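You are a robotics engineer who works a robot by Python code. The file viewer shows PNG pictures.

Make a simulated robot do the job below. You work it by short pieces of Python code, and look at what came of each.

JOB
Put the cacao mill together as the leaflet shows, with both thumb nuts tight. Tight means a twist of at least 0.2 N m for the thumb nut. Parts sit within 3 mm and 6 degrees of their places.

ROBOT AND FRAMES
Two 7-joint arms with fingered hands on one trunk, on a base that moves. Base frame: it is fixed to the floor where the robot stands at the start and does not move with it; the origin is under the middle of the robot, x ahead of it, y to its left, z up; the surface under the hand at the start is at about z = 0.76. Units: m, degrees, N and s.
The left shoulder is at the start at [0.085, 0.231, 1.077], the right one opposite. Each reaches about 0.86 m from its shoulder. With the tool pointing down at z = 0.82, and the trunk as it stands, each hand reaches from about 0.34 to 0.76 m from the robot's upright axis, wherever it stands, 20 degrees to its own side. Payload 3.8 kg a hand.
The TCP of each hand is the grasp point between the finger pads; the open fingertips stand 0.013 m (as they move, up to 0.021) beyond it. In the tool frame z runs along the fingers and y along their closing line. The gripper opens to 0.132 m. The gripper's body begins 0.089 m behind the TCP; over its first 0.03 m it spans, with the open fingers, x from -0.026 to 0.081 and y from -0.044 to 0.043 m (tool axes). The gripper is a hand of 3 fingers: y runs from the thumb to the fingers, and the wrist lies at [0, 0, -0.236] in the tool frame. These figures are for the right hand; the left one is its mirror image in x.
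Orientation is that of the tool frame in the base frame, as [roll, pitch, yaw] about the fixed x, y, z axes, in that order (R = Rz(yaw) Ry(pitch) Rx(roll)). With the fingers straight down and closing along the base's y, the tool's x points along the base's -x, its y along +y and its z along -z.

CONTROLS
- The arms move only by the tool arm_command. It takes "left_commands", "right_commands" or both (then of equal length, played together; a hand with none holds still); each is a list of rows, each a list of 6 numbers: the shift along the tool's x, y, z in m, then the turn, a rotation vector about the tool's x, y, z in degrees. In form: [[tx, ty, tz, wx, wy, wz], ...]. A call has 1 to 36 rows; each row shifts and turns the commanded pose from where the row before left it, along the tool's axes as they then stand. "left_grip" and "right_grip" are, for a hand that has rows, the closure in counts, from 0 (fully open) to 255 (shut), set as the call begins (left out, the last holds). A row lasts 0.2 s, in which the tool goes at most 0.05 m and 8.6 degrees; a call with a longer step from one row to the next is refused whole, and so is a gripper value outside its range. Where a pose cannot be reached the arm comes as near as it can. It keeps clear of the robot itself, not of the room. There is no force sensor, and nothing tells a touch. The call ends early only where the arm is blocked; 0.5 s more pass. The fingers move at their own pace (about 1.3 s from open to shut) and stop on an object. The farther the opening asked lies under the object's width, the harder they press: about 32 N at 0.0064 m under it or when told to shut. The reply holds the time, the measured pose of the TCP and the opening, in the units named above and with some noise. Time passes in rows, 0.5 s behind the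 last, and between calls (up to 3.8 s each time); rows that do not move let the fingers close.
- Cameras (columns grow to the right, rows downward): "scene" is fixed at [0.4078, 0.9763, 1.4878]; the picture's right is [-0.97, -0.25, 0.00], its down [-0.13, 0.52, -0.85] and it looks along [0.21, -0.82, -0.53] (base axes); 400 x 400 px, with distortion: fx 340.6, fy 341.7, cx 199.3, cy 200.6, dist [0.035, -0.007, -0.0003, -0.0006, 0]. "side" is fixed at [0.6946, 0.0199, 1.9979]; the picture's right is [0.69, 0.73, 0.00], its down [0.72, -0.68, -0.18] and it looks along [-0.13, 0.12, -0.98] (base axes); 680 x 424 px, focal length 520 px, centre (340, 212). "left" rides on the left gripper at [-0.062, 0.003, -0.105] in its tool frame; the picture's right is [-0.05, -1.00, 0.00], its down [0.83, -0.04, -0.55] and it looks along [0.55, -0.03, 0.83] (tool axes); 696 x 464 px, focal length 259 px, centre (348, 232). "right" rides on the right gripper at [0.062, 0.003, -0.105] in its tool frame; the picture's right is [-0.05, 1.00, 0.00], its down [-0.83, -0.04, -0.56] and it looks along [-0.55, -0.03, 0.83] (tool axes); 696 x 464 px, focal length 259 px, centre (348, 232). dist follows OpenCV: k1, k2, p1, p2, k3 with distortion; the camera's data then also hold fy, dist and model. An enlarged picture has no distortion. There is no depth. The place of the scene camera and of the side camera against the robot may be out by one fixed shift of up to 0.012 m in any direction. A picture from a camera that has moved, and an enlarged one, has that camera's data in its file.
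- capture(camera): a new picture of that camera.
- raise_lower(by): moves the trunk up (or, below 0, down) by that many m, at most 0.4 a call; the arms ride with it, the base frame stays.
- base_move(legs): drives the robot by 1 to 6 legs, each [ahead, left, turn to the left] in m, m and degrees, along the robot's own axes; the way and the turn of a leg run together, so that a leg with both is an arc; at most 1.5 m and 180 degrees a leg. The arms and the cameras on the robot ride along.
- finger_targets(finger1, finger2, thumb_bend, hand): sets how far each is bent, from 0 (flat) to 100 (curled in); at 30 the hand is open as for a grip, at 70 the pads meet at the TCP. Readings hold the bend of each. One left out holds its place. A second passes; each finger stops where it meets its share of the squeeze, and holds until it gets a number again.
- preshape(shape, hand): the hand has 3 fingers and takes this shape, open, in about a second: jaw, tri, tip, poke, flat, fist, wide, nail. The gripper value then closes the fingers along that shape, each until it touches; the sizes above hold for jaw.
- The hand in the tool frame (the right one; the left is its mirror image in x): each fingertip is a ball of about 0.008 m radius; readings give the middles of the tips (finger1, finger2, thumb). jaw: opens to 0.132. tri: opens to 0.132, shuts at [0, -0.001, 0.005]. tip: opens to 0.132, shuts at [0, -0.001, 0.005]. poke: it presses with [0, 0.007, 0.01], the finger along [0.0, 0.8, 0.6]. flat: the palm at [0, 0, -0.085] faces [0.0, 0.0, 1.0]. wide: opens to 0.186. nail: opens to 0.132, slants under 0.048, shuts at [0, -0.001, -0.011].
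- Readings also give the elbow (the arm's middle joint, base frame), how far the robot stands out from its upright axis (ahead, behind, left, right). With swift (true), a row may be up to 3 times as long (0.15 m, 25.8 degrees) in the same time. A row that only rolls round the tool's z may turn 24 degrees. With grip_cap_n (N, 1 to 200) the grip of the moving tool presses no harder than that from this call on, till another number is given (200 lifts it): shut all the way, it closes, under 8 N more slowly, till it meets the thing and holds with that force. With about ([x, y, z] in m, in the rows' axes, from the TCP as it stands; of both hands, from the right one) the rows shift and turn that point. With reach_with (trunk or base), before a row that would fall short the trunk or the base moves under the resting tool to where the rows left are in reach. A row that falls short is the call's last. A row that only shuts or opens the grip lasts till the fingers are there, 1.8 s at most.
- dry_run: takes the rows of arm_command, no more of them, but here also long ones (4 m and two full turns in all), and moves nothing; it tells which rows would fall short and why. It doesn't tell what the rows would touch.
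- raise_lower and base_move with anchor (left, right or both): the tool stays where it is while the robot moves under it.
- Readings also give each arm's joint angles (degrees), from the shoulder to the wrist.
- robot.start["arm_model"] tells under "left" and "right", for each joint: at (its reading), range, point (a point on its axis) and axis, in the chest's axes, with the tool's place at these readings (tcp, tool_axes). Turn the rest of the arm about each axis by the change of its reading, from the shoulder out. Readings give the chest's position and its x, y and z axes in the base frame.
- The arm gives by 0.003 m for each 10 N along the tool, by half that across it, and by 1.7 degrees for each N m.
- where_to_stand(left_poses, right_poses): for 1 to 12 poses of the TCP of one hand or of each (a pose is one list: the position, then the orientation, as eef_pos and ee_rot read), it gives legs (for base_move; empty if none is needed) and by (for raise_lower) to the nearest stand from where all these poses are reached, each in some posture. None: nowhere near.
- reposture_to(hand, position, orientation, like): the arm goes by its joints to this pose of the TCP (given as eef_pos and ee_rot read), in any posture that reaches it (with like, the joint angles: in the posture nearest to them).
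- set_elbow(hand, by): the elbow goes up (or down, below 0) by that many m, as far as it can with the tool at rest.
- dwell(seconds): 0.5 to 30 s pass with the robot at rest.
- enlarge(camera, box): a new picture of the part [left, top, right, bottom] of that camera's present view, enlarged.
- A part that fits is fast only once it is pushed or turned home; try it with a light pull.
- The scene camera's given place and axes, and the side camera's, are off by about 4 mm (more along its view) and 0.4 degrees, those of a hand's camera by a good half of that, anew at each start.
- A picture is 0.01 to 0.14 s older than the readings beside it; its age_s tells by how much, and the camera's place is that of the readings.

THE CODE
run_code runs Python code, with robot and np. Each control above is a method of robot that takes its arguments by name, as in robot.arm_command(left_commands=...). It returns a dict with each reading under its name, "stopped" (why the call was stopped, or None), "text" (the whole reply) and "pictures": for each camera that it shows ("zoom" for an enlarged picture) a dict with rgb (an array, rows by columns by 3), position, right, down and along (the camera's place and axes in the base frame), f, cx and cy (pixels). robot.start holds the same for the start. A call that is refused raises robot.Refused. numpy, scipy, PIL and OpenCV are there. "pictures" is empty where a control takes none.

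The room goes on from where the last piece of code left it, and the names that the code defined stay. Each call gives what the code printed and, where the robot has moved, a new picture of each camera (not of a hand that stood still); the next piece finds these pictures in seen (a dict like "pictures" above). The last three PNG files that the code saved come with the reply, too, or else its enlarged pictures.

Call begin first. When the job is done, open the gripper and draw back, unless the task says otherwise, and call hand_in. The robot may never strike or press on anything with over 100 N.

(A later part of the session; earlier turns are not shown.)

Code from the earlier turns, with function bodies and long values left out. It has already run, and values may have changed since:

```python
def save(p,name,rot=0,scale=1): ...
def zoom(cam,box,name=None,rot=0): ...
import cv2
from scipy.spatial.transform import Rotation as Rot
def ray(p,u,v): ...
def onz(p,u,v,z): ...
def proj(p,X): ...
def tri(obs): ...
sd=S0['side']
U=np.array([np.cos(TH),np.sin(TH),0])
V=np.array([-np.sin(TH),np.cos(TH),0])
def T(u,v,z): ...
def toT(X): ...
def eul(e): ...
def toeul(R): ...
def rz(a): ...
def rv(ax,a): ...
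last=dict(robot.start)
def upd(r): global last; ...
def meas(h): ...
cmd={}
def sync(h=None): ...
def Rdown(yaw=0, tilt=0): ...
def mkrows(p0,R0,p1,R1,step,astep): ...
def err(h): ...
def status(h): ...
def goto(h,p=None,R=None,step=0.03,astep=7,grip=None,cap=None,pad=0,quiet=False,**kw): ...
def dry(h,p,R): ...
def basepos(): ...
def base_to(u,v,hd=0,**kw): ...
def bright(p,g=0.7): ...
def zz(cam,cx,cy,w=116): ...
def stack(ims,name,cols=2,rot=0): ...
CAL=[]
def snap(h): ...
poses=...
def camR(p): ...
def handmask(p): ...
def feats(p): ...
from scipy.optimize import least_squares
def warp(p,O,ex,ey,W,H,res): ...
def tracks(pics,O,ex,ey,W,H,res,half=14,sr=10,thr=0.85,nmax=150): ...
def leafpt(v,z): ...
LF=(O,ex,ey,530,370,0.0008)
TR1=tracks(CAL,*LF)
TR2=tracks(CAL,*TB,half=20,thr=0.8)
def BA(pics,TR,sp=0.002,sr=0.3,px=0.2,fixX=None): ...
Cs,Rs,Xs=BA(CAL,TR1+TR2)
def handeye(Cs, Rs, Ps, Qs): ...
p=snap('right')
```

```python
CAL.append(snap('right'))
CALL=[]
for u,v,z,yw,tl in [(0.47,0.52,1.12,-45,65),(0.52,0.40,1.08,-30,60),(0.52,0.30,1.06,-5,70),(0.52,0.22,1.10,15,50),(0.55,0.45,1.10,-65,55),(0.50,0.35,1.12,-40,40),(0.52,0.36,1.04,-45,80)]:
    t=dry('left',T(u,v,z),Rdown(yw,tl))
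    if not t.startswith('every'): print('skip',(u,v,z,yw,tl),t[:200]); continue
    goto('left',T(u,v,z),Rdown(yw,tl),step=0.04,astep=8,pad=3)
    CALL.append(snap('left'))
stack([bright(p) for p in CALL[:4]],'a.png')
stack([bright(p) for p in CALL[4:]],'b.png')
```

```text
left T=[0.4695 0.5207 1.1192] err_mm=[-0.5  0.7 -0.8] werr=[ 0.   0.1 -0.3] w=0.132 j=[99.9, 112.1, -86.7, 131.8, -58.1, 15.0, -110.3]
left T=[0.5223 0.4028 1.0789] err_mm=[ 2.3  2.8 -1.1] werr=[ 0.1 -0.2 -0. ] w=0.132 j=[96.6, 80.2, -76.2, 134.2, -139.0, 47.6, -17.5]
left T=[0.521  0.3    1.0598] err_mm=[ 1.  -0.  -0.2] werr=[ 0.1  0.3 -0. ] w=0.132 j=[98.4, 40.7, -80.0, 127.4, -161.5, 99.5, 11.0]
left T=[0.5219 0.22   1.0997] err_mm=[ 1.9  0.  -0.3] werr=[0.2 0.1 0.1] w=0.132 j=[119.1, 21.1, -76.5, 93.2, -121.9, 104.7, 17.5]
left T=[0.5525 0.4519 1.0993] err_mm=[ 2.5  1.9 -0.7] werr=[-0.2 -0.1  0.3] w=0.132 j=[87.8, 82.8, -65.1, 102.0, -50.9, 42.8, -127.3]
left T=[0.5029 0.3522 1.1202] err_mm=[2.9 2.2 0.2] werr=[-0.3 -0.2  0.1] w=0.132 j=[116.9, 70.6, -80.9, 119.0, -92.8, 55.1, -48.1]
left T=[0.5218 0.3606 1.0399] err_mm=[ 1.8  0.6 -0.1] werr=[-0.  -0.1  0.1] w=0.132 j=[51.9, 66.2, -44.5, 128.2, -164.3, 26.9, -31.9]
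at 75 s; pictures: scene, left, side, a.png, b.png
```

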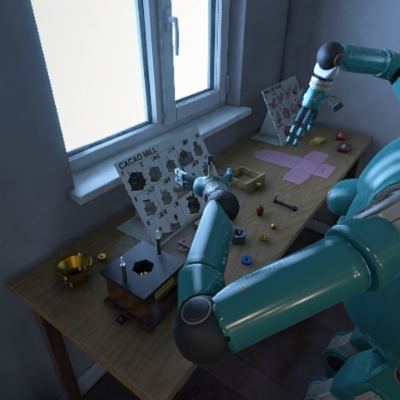

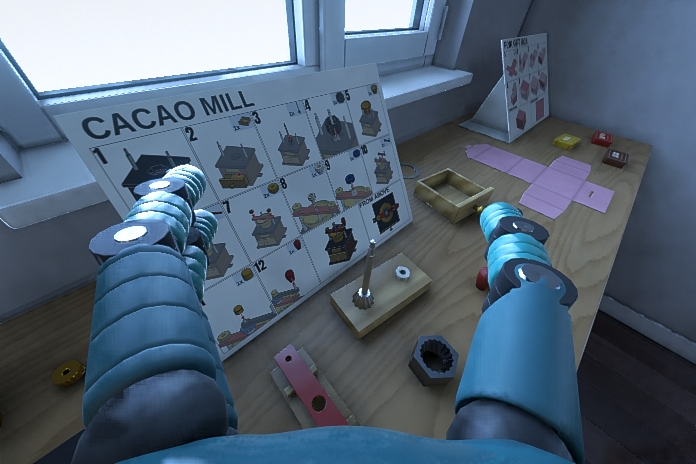

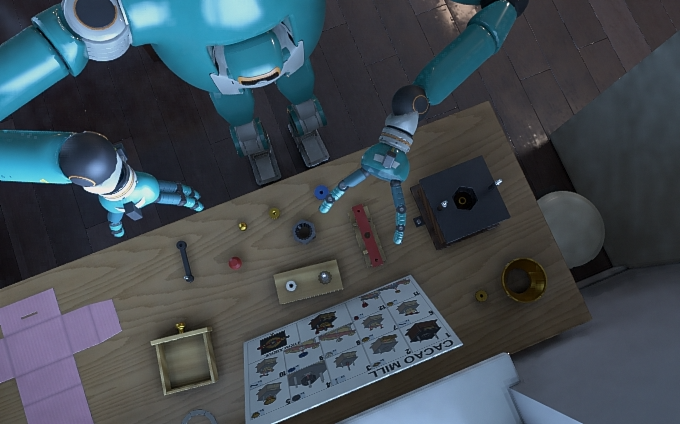

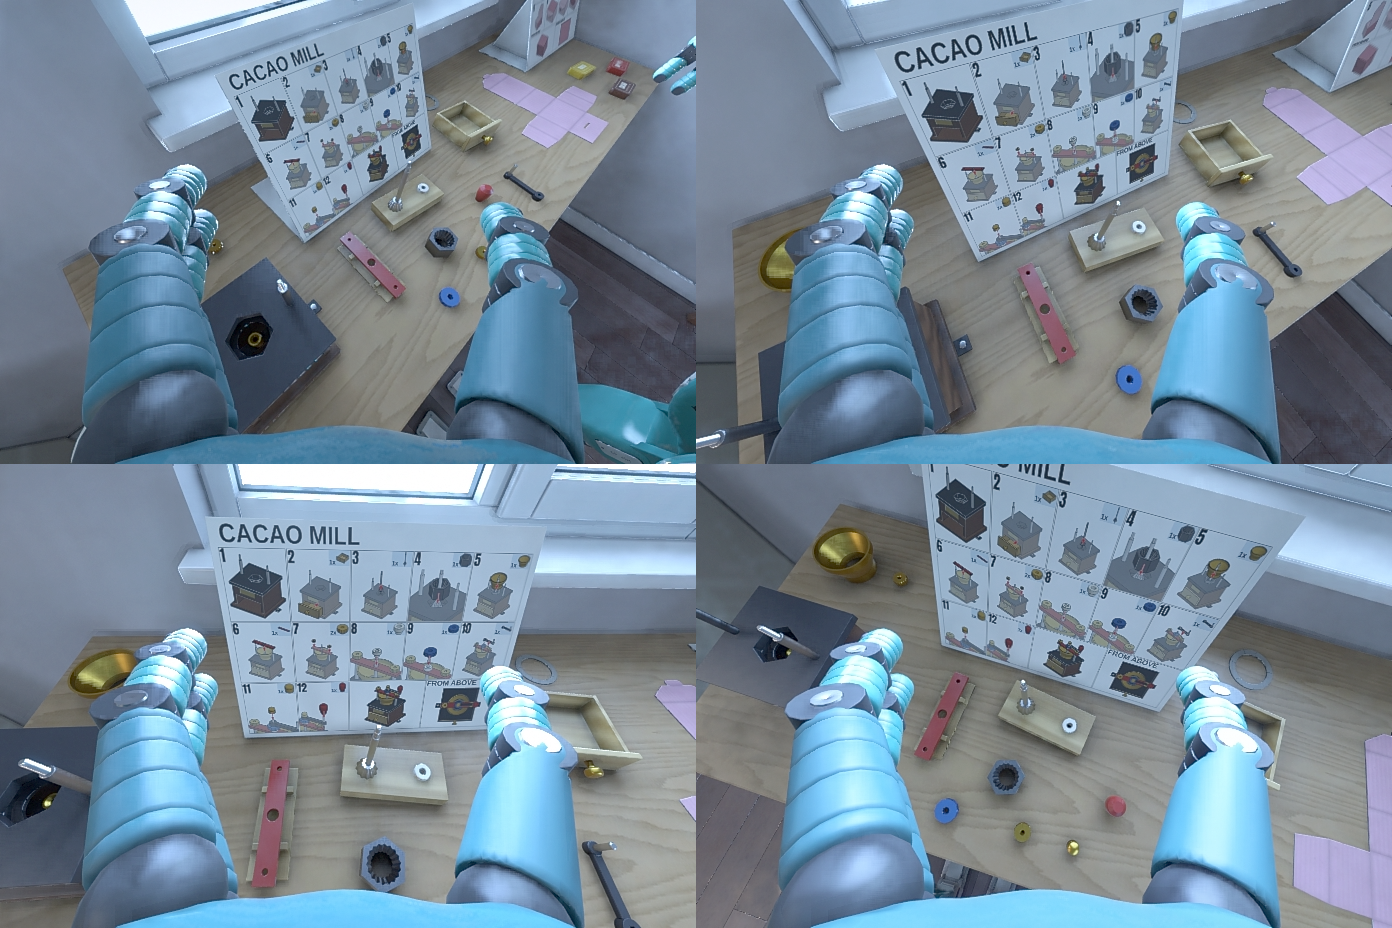

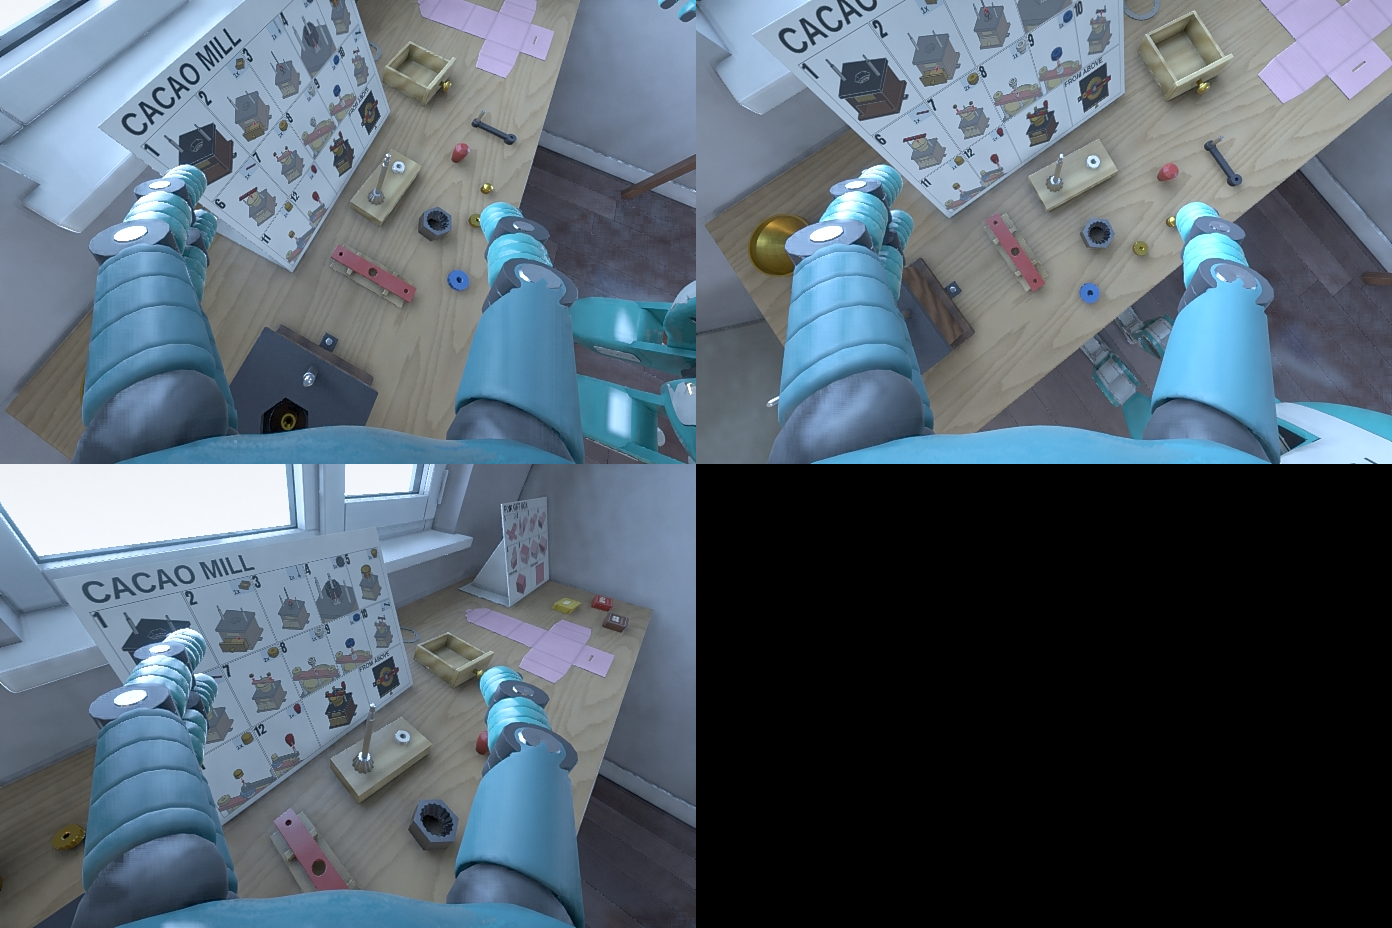

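```python
for i in range(3):
    p=snap('left');print(p['position'],p['along'],p['tcp'][0])
ALL=CAL+CALL
TRa=tracks(ALL,*LF,sr=14)
print(len(TRa))
Cs,Rs,Xs=BA(ALL,TRa)
def mountfit(ALL,Cs,Rs,use):
    n=len(Cs);c0=np.mean(Cs,0);hs=[p['hand'] for p in ALL]
    Ps=[p['tcp'][0] for p in ALL];Qs=[p['tcp'][1] for p in ALL]
    nomt={h:np.mean([Q.T@(p['position']-P) for p,P,Q in zip(ALL,Ps,Qs) if p['hand']==h],0) for h in('left','right')}
    nomR={h:Rot.from_matrix([Q.T@camR(p) for p,Q in zip(ALL,Qs) if p['hand']==h]).mean().as_matrix() for h in('left','right')}
    if use!='read':
        Q2=[camR(p)@nomR[p['hand']].T for p in ALL];P2=[p['position']-q@nomt[p['hand']] for p,q in zip(ALL,Q2)]
        if use=='pic': Ps,Qs=P2,Q2
        else: Ps=[(a+b)/2 for a,b in zip(Ps,P2)];Qs=[Rot.from_matrix([a,b]).mean().as_matrix() for a,b in zip(Qs,Q2)]
    def un(x): return {h:(nomt[h]+x[k:k+3],nomR[h]@Rot.from_rotvec(x[k+3:k+6]).as_matrix()) for h,k in(('left',7),('right',13))}
    def res(x):
        W=Rot.from_rotvec(x[:3]).as_matrix();m=un(x);o=[]
        for C,R,P,Q,h in zip(Cs,Rs,Ps,Qs,hs):
            t,M=m[h];Qv=W@R@M.T
            o+=list((c0+(1+x[6])*W@(C-c0)+x[3:6]-Qv@t-P)*1e3/0.6)+list(Rot.from_matrix(Qv@Q.T).as_rotvec(degrees=True)/0.08)
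        return np.r_[o,x[7:10]/0.002,x[13:16]/0.002]
    s=least_squares(res,np.zeros(19),x_scale=1e-3);r=s.fun[:6*n].reshape(n,6)*[.6,.6,.6,.08,.08,.08]
    sg=np.sqrt(np.diag(np.linalg.inv(s.jac.T@s.jac)))
    print(use,'sim',s.x[:7],'\n L',s.x[7:10],np.degrees(s.x[10:13]),sg[7:10],'\n R',s.x[13:16],np.degrees(s.x[16:19]),sg[13:16],'\n rms',r.std(0))
    W=Rot.from_rotvec(s.x[:3]).as_matrix()
    return un(s.x),(lambda X:c0+(1+s.x[6])*(X-c0)@W.T+s.x[3:6]),W,r,nomt,nomR
for use in ['pic','read','avg']: MNT,simX,simW,rr,NOMT,NOMR=mountfit(ALL,Cs,Rs,use)
print(rr)
```

```text
[0.5827 0.2357 1.1202] [ 0.2684 -0.6719 -0.6903] [0.6166 0.1486 1.0399]
[0.5827 0.2357 1.1202] [ 0.2684 -0.6719 -0.6903] [0.6166 0.1486 1.0399]
[0.5827 0.2357 1.1202] [ 0.2684 -0.6719 -0.6903] [0.6166 0.1486 1.0399]
299
median px 0.035908756642427875
pic sim [ 0.0029  0.0027  0.0009 -0.0012 -0.0003 -0.0009  0.004 ] 
 L [ 0.0007 -0.0007 -0.0002] [-0.3228  0.0821 -0.0195] [0.0007 0.0005 0.0007] 
 R [ 0.0018 -0.0012  0.001 ] [0.2    0.1756 0.0429] [0.0005 0.0005 0.0008] 
 rms [0.4831 0.4977 0.4738 0.0467 0.0497 0.0576]
read sim [ 0.0005  0.0017  0.0031 -0.0006 -0.0013 -0.0004  0.0021] 
 L [ 0.0001 -0.0011  0.0005] [-0.1881  0.0658 -0.1438] [0.0007 0.0005 0.0007] 
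 R [ 0.0006 -0.002   0.0005] [ 0.1142  0.1988 -0.1082] [0.0005 0.0005 0.0008] 
 rms [0.3358 0.5408 0.6511 0.0705 0.0578 0.0704]
avg sim [ 0.0017  0.0022  0.002  -0.0009 -0.0008 -0.0007  0.003 ] 
 L [ 0.0004 -0.0009  0.0002] [-0.2555  0.0739 -0.0816] [0.0007 0.0005 0.0007] 
 R [ 0.0012 -0.0016  0.0007] [ 0.1571  0.1872 -0.0326] [0.0005 0.0005 0.0008] 
 rms [0.3023 0.3164 0.4677 0.0381 0.0434 0.0459]
[[-0.1761  0.5171 -0.4166  0.016   0.0317 -0.0176]
 [ 0.1703 -0.1226  0.4744 -0.0006  0.0522 -0.0265]
 [ 0.1836 -0.4552  0.8312  0.0188 -0.0356  0.0369]
 [-0.2299  0.4754  0.727  -0.0187  0.0067 -0.079 ]
 [-0.354   0.2173 -0.4579 -0.0272 -0.0629  0.0158]
 [-0.2615 -0.2475  0.0307 -0.0104  0.0057  0.0393]
 [ 0.5983  0.0258 -0.3073 -0.0474 -0.002  -0.0366]
 [-0.1489  0.0826 -0.2007  0.036  -0.0574  0.0867]
 [ 0.0808 -0.361  -0.6786  0.0618  0.0605 -0.0389]
 [-0.2563 -0.4614 -0.079  -0.0679 -0.0211  0.029 ]
 [-0.2218 -0.3235  0.2555  0.0033 -0.0381  0.009 ]
 [ 0.3482  0.2308 -0.6768 -0.0208 -0.0591  0.0679]
 [-0.1642 -0.0506 -0.4658  0.0091  0.0607 -0.0391]
 [ 0.3148  0.5131  0.4011 -0.0264 -0.0146  0.0064]
 [ 0.4864  0.0142  0.3515  0.0903  0.0596 -0.0104]
 [-0.3698 -0.0543  0.2115 -0.0039  0.0373 -0.0764]]
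at 75 s; pictures: none, as the robot has not moved
```

```python
b=snap('left')
for (cx,cy) in [(240,160),(330,200),(280,260)]:
    z=zz('left',cx,cy);s=z['f']/b['f']
    g0=cv2.cvtColor(b['rgb'],cv2.COLOR_RGB2GRAY).astype(np.float32);g1=cv2.GaussianBlur(cv2.cvtColor(z['rgb'],cv2.COLOR_RGB2GRAY).astype(np.float32),(0,0),3)
    A=np.array([[1/s,0,b['cx']-z['cx']/s],[0,1/s,b['cy']-z['cy']/s]])
    w=cv2.warpAffine(g0,A,(696,464),flags=cv2.INTER_CUBIC|cv2.WARP_INVERSE_MAP)
    M=np.eye(2,3,dtype=np.float32);_,M=cv2.findTransformECC(w,g1,M,cv2.MOTION_AFFINE)
    print(s,z['cx'],z['cy'],M@[348,232,1]-[348,232],M[0,0],M[1,1],z['position']-b['position'])
```

```text
5.949748743718593 990.5 660.3 [2.4702 2.9699] 1.0019284 1.0018643 [0. 0. 0.]
5.949748743718593 455.1 422.4 [2.3944 2.4356] 0.9991238 0.99933696 [0. 0. 0.]
5.949748743718593 752.5 65.4 [2.2908 2.4197] 0.9981228 0.99848264 [0. 0. 0.]
at 75 s; pictures: 128_zoom.png, 129_zoom.png, 130_zoom.png
```

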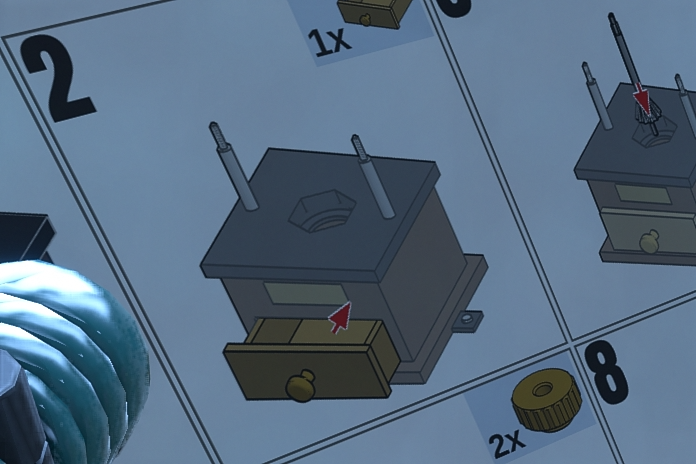

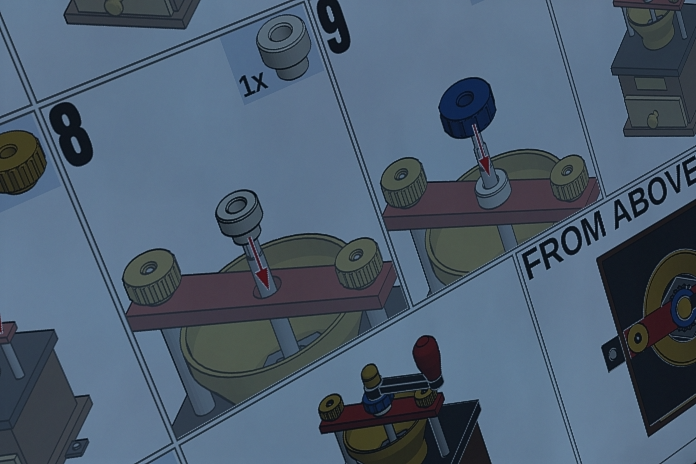

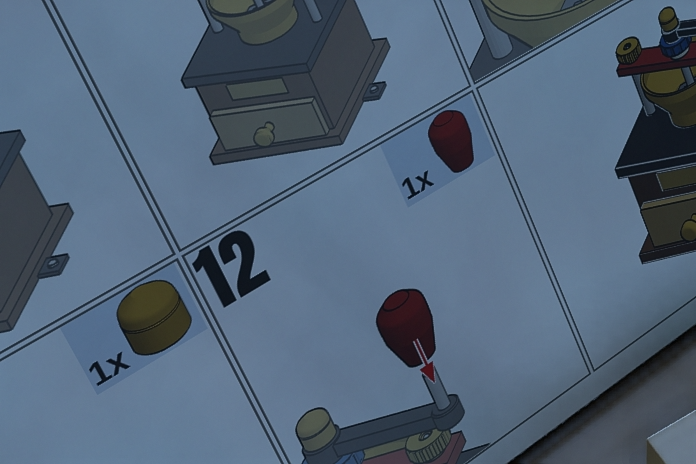

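```python
for p in ALL: p['cx']=347.5;p['cy']=231.5
Cs,Rs,Xs=BA(ALL,TRa)
MNT,simX,simW,rr,NOMT,NOMR=mountfit(ALL,Cs,Rs,'avg')
MAPX=simX(Xs)
def setpose(p,C,R):
    p['position']=np.array(C);p['right'],p['down'],p['along']=R[:,0].copy(),R[:,1].copy(),R[:,2].copy()
FIXED=[]
for p,C,R in zip(ALL,Cs,Rs):
    q=dict(p);setpose(q,simX(C),simW@R);FIXED.append(q)
def fixp(p,h):
    p=dict(p);p['cx']-=0.5;p['cy']-=0.5;p['hand']=h
    P,Q=meas(h);Q2=camR(p)@NOMR[h].T;P2=p['position']-Q2@NOMT[h]
    P=(P+P2)/2;Q=Rot.from_matrix([Q,Q2]).mean().as_matrix()
    p['tcp']=(P,Q);t,M=MNT[h];setpose(p,P+Q@t,Q@M);return p
def look(h):
    r=upd(robot.capture(camera=h));return fixp(r['pictures'][h],h)
def zat(b,X,w=116):
    h=b['hand'];u,v=proj(b,X);W,H=696,464;hh=w*H/W
    x0=min(max(u-w/2,0),W-w);y0=min(max(v-hh/2,0),H-hh)
    r=robot.enlarge(camera=h,box=[round(x0),round(y0),round(x0+w),round(y0+hh)]);p=dict(r['pictures']['zoom'])
    p['cx']-=0.5;p['cy']-=0.5
    for k in('position','right','down','along','tcp','hand'): p[k]=b[k]
    return p
def rot180(p):
    q=dict(p);H,W=p['rgb'].shape[:2];q['rgb']=np.ascontiguousarray(p['rgb'][::-1,::-1]);q['cx']=W-1-p['cx'];q['cy']=H-1-p['cy'];q['right']=-p['right'];q['down']=-p['down'];return q
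def up(p): return rot180(p) if p['down'][2]>0 else p
def draw(p,curves=(),g=0.7,pts=()):
    im=np.ascontiguousarray(bright(p,g));cols=[(255,0,0),(0,255,0),(255,255,0),(0,255,255),(255,0,255),(255,128,0)]
    for i,c in enumerate(curves):
        q=proj(p,np.array(c));cv2.polylines(im,[np.round(q*16).astype(np.int32)],False,cols[i%6],1,cv2.LINE_AA,4)
    for i,c in enumerate(pts):
        q=proj(p,np.array(c));cv2.drawMarker(im,(int(round(q[0])),int(round(q[1]))),cols[i%6],cv2.MARKER_CROSS,9,1)
    return im
def circ(c,r,n=72,R=np.eye(3)):
    a=np.linspace(0,2*np.pi,n+1);return np.asarray(c)+r*(np.cos(a)[:,None]*R[:,0]+np.sin(a)[:,None]*R[:,1])
def ortho(p,c,half,res=0.0002):
    # top view at the height of c; picture up = +U, left = +V
    n=int(round(2*half/res));xs,ys=np.meshgrid(np.arange(n)-n/2,np.arange(n)-n/2)
    q=proj(p,np.asarray(c)-xs[...,None]*res*V-ys[...,None]*res*U).astype(np.float32)
    return cv2.remap(bright(p),q[...,0],q[...,1],cv2.INTER_CUBIC)
goto('left',T(0.50,0.50,1.12),Rdown(-45,60),step=0.04,astep=8)
goto('right',T(0.50,-0.03,0.96),Rdown(-20,10),step=0.04,astep=8,pad=2)
b1=look('right');D1=up(zat(b1,T(0.60,-0.115,0.79),200))
goto('right',T(0.56,-0.17,0.96),Rdown(30,0),step=0.04,astep=8,pad=2)
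b2=look('right');D2=up(zat(b2,T(0.60,-0.115,0.79),230))
stack([draw(D1),draw(D2)],'a.png')
```

```text
median px 0.033415940625545204
avg sim [ 0.0005  0.0022  0.0019 -0.001  -0.0006 -0.0008  0.0049] 
 L [ 0.0007 -0.0003  0.0003] [-0.1131  0.0513 -0.1169] [0.0007 0.0005 0.0007] 
 R [ 0.0017 -0.0018  0.0006] [ 0.196   0.1041 -0.0804] [0.0005 0.0005 0.0008] 
 rms [0.2584 0.3413 0.3089 0.031  0.0367 0.028 ]
left T=[0.5019 0.5027 1.1199] err_mm=[ 1.9  2.7 -0.1] werr=[-0.   0.2  0. ] w=0.132 j=[78.3, 102.4, -57.3, 125.2, -73.6, 26.1, -91.4]
right T=[ 0.4987 -0.0284  0.9588] err_mm=[-1.3  1.6 -1.2] werr=[-0.1  0.   0.2] w=0.1315 j=[79.7, 78.1, -59.2, 105.7, 84.4, -86.5, -24.0]
right T=[ 0.5603 -0.1697  0.961 ] err_mm=[0.3 0.3 1. ] werr=[0.2 0.  0.1] w=0.1315 j=[83.7, 71.8, -61.3, 61.7, 90.9, -93.1, -111.6]
at 80 s; pictures: scene, right, left, side, a.png
```

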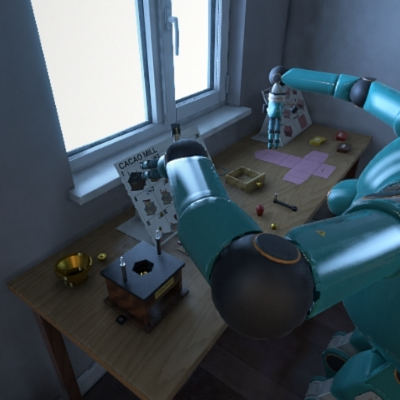

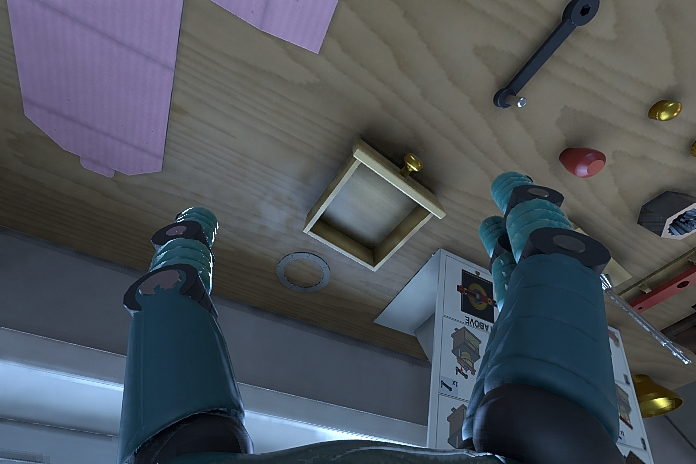

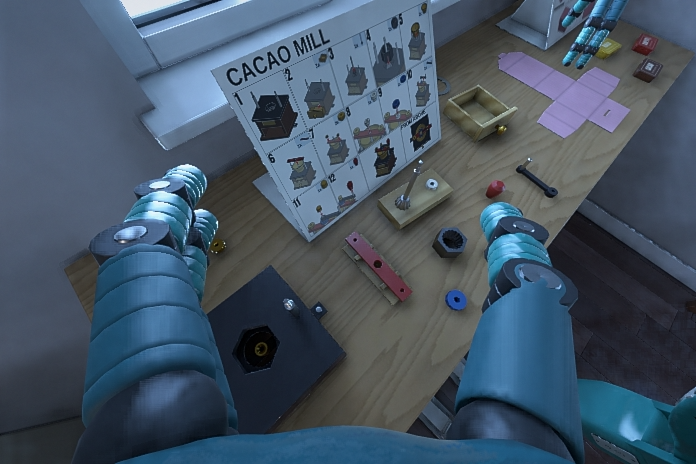

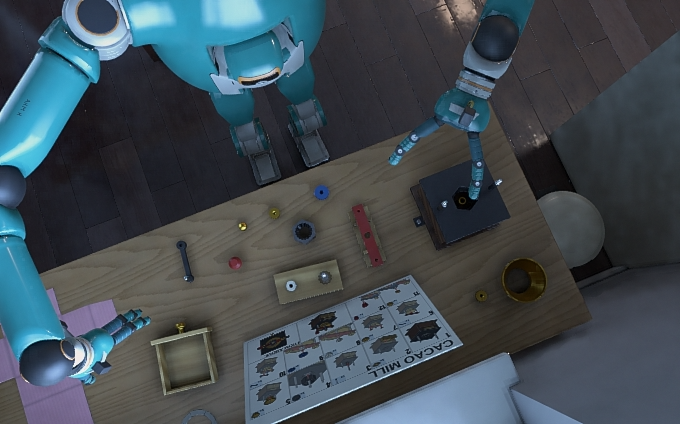

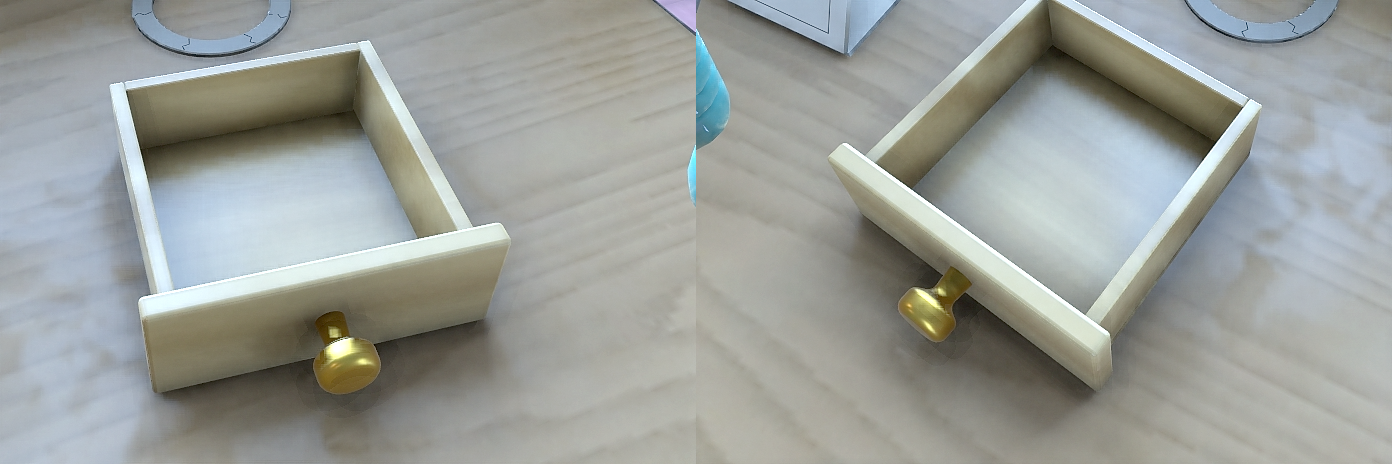

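```python
def t3(*obs):
    X,e=tri(obs);return toT(X),e
for n,a,b in [('rear right',(369,41),(566,105)),('pbl',(138,297),(149,142)),('pfl',(141,316),(132,158)),('pbr',(499,222),(415,333)),('pfr',(511,240),(404,352)),('fbr',(487,318),(402,391)),('fbl',(155,392),(168,216)),('side l out/panel',(152,294),(169,156)),('side r out/panel',(473,227),(405,324)),('knob',(348,366),(232,314))]:
    print(n,t3((D1,*a),(D2,*b)))
goto('right',T(0.42,0.10,1.05),Rdown(20,20),step=0.04,astep=8)
print(dry('right',T(0.36,0.42,0.93),Rdown(35,35)))
```

```text
rear right (array([ 0.6846, -0.1693,  0.7987]), [0.0007, 0.0007])
pbl (array([ 0.5914, -0.0331,  0.8051]), [0.0003, 0.0003])
pfl (array([ 0.5831, -0.0317,  0.8056]), [0.0003, 0.0003])
pbr (array([ 0.5724, -0.1591,  0.8051]), [0.0006, 0.0006])
pfr (array([ 0.5651, -0.1589,  0.8042]), [0.001, 0.001])
fbr (array([ 0.5626, -0.1578,  0.7597]), [0.0009, 0.0009])
fbl (array([ 0.5823, -0.0326,  0.7573]), [0.0004, 0.0004])
side l out/panel (array([ 0.5934, -0.0391,  0.7988]), [0.0012, 0.0012])
side r out/panel (array([ 0.5763, -0.1532,  0.7995]), [0.0006, 0.0006])
knob (array([ 0.5539, -0.0923,  0.7819]), [0.0007, 0.0007])
right T=[0.4193 0.0996 1.0503] err_mm=[-0.7 -0.4  0.3] werr=[-0.1 -0.3 -0.5] w=0.1315 j=[89.6, 79.6, -52.1, 130.9, 91.2, -85.7, -36.0]
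every row is in reach
right fingertips at the last pose, as now bent (base frame): [[0.463, 0.333, 0.919], [0.482, 0.336, 0.933], [0.508, 0.19, 0.927]]
at 82 s; pictures: scene, right, side
```

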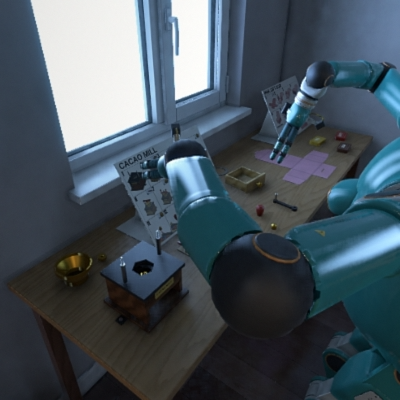

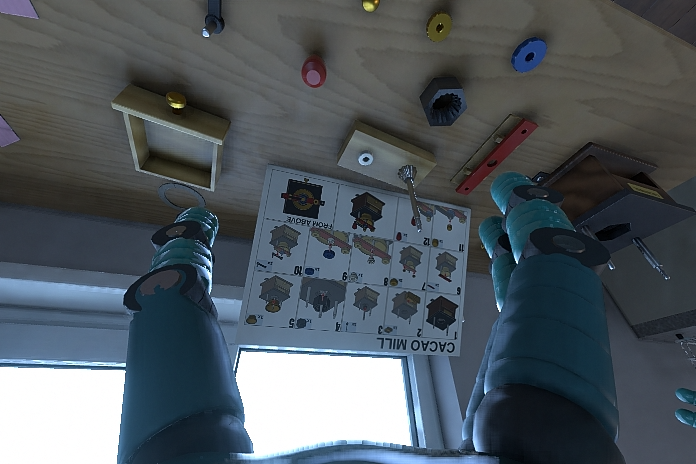

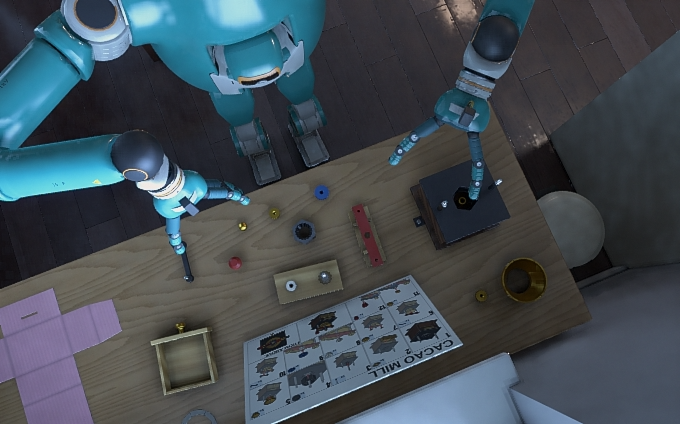

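```python
print(toT(last['left_elbow']),toT(last['right_elbow']),last['stands out'])
r=upd(robot.set_elbow(hand='left',by=-0.12));print(toT(last['left_elbow']),last['stands out'],status('left'))
goto('right',T(0.36,0.12,1.08),Rdown(10,30),step=0.04,astep=8)
base_to(-0.02,0.62)
print(toT(last['left_elbow']),toT(last['right_elbow']),last['stands out'])
print(dry('right',T(0.36,0.56,0.88),Rdown(10,35)))
```

```text
[0.126  0.8354 1.2518] [ 0.2341 -0.2016  1.2263] [0.574, 0.28, 0.617, 0.559]
[0.1536 0.8364 1.1279] [0.574, 0.28, 0.618, 0.559] left T=[0.5013 0.5021 1.1205] err_mm=[1.3 2.1 0.5] werr=[-0.   0.2  0.1] w=0.132 j=[40.8, 81.0, -4.6, 123.3, -88.8, 51.3, -85.1]
right T=[0.3723 0.1137 1.073 ] err_mm=[12.3 -6.3 -7. ] werr=[-0.5  2.4  2.3] w=0.1315 j=[87.0, 77.4, -40.4, 143.7, 88.6, -93.5, -15.7]
base [-0.017  0.617 -0.4  ] None
[0.1401 1.1601 1.1287] [0.2231 0.1272 1.217 ] [0.574, 0.28, 0.617, 0.561]
right hand would fall short: row 1, 2, 3, 4, 5 (row 1: joint 4, 6 at its end (1 is at the shoulder); short by 0.031 m and 1.0 degrees; another posture of the arm reaches the last pose; with reach_with the robot looks for a place from which the rows are in reach)
right fingertips at the last pose, as now bent (base frame): [[0.545, 0.466, 0.868], [0.564, 0.461, 0.882], [0.525, 0.318, 0.876]]
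at 88 s; pictures: scene, right, left, side
```

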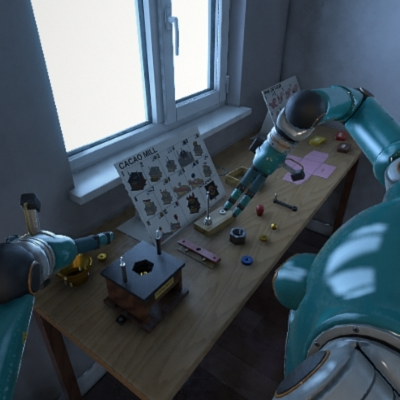

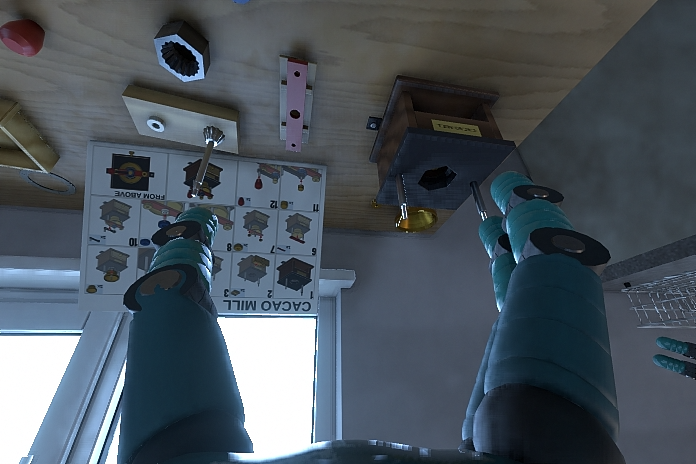

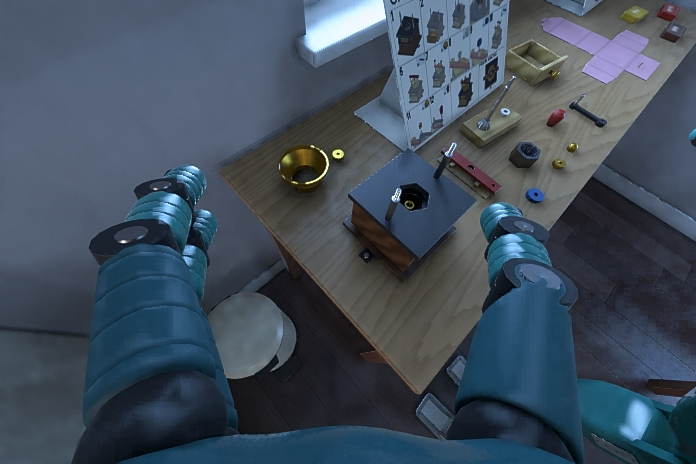

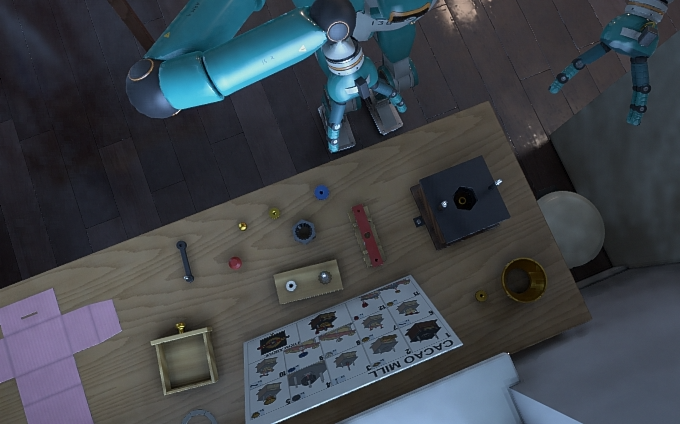

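```python
base_to(-0.10,0.60)
goto('right',T(0.36,0.50,0.98),Rdown(15,30),step=0.04,astep=8,pad=2)
print(last['text'])
```

```text
base [-0.1    0.602 -0.6  ] None
right T=[0.3617 0.4997 0.9758] err_mm=[ 1.7 -0.3 -4.2] werr=[-0.3  0.4 -0.1] w=0.1315 j=[82.1, 56.6, -56.9, 128.7, 61.3, -89.0, -18.9]
t: 91.1
left_eef_pos: [0.6669, 0.606, 1.1213]
left_ee_rot: [-179.8, 60.0, 114.0]
left_width: 0.132
left_shape: jaw
left_bend: [30.0, 30.0, 30.0]
left_fingertips: [[-0.0113, 0.0735, 0.0052], [0.0118, 0.0743, 0.005], [-0.0003, -0.0752, 0.0033]]
left_joint angles: [40.7, 80.9, -4.9, 123.2, -88.9, 51.1, -85.2]
left_elbow: [0.4671, 1.0469, 1.1276]
right_eef_pos: [0.5173, 0.336, 0.9758]
right_ee_rot: [-179.8, 29.5, 173.9]
right_width: 0.1315
right_shape: jaw
right_bend: [30.0, 30.0, 30.0]
right_fingertips: [[0.012, 0.0744, 0.0048], [-0.0117, 0.0726, 0.005], [0.0, -0.0746, 0.0035]]
right_joint angles: [82.1, 56.6, -56.9, 128.7, 61.3, -89.0, -18.9]
right_elbow: [0.2604, 0.0895, 1.1394]
right joints allow a turn about the tool's z of: [210.0, -160.0]
trunk travel left (down, up): [-0.456, 0.025]
robot x, y, heading: [0.1234, 0.5979, -21.7]
stands out: [0.574, 0.28, 0.618, 0.488]
chest position: [0.1271, 0.5927, 1.1619]
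chest axes: [[0.9036, -0.3576, -0.2359], [0.3681, 0.9298, 0.0002], [0.2193, -0.087, 0.9718]]
at 91 s; pictures: scene, right, left, side
```

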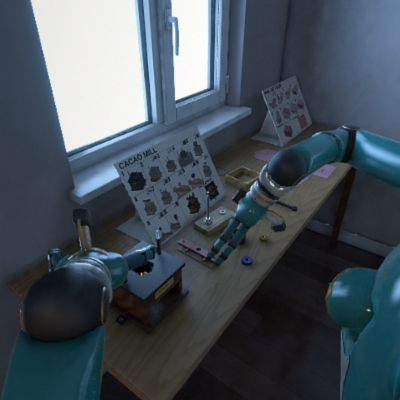

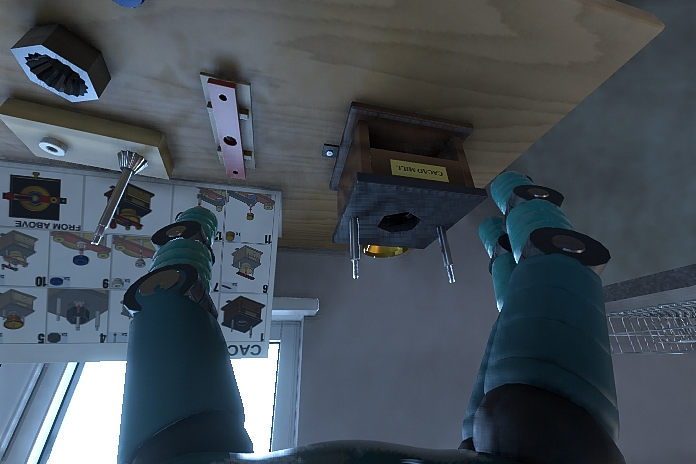

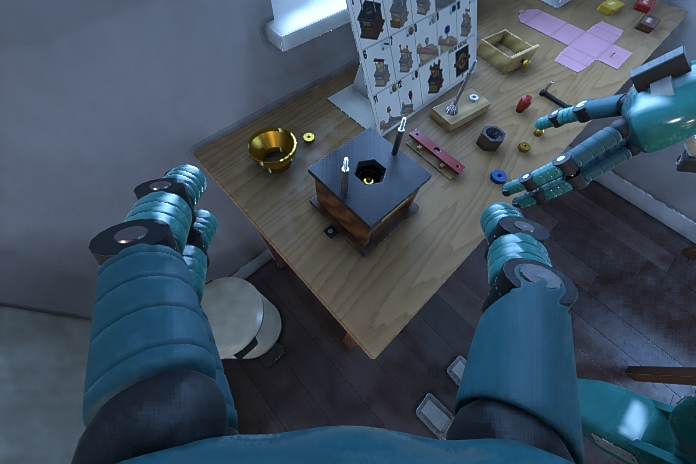

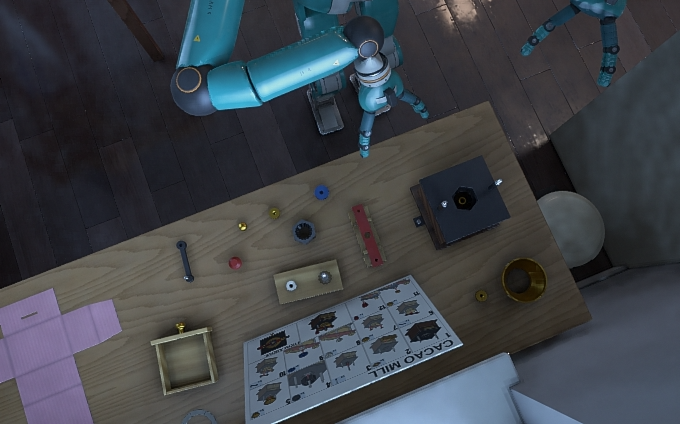

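```python
def est(h): return look(h)['tcp']
def go(h,p=None,R=None,tol=0.0007,n=2,**kw):
    p=cmd[h][0] if p is None else np.asarray(p,float);R=cmd[h][1] if R is None else R
    kw.setdefault('pad',1)
    r=goto(h,p,R,quiet=True,**kw)
    if r['stopped']: return r
    for i in range(n+1):
        P,Q=est(h);e=P-p;w=Rot.from_matrix(Q@R.T).as_rotvec(degrees=True)
        if np.linalg.norm(e)>0.008 or np.linalg.norm(w)>2:
            print('FELL SHORT',toT(e)*1e3,w,[l for l in r['text'].split('\n') if 'short' in l]);cmd[h]=(P,Q);return r
        if i==n or (np.linalg.norm(e)<tol and np.linalg.norm(w)<0.3): break
        cmd[h]=(P,Q);r=goto(h,p,R,quiet=True,pad=1)
    print(f"{h} at {toT(P)} e={np.round(toT(e)*1e3,1)} w={np.round(toT(w),2)} wid={last[h+'_width']} j={last[h+'_joint angles']}")
    return r
go('right',T(0.37,0.52,0.90),Rdown(20,35))
m1=look('right');M1=up(zat(m1,T(0.46,0.608,0.81),260))
go('right',T(0.37,0.64,0.90),Rdown(-15,35))
m2=look('right');M2=up(zat(m2,T(0.46,0.608,0.81),260))
save(draw(M1,g=0.55),'a.png',scale=2);save(draw(M2,g=0.55),'b.png',scale=2)
```

```text
right at [0.3705 0.519  0.9008] e=[ 0.5 -1.   0.8] w=[ 0.18 -0.14  0.23] wid=0.1315 j=[72.8, 53.4, -64.3, 127.9, 42.4, -79.3, -20.7]
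right at [0.3709 0.64   0.8995] e=[ 0.9 -0.  -0.5] w=[-0.07 -0.18  0.05] wid=0.1315 j=[88.5, 19.1, -73.3, 102.3, 42.6, -105.5, 19.1]
at 97 s; pictures: scene, right, side, a.png, b.png
```

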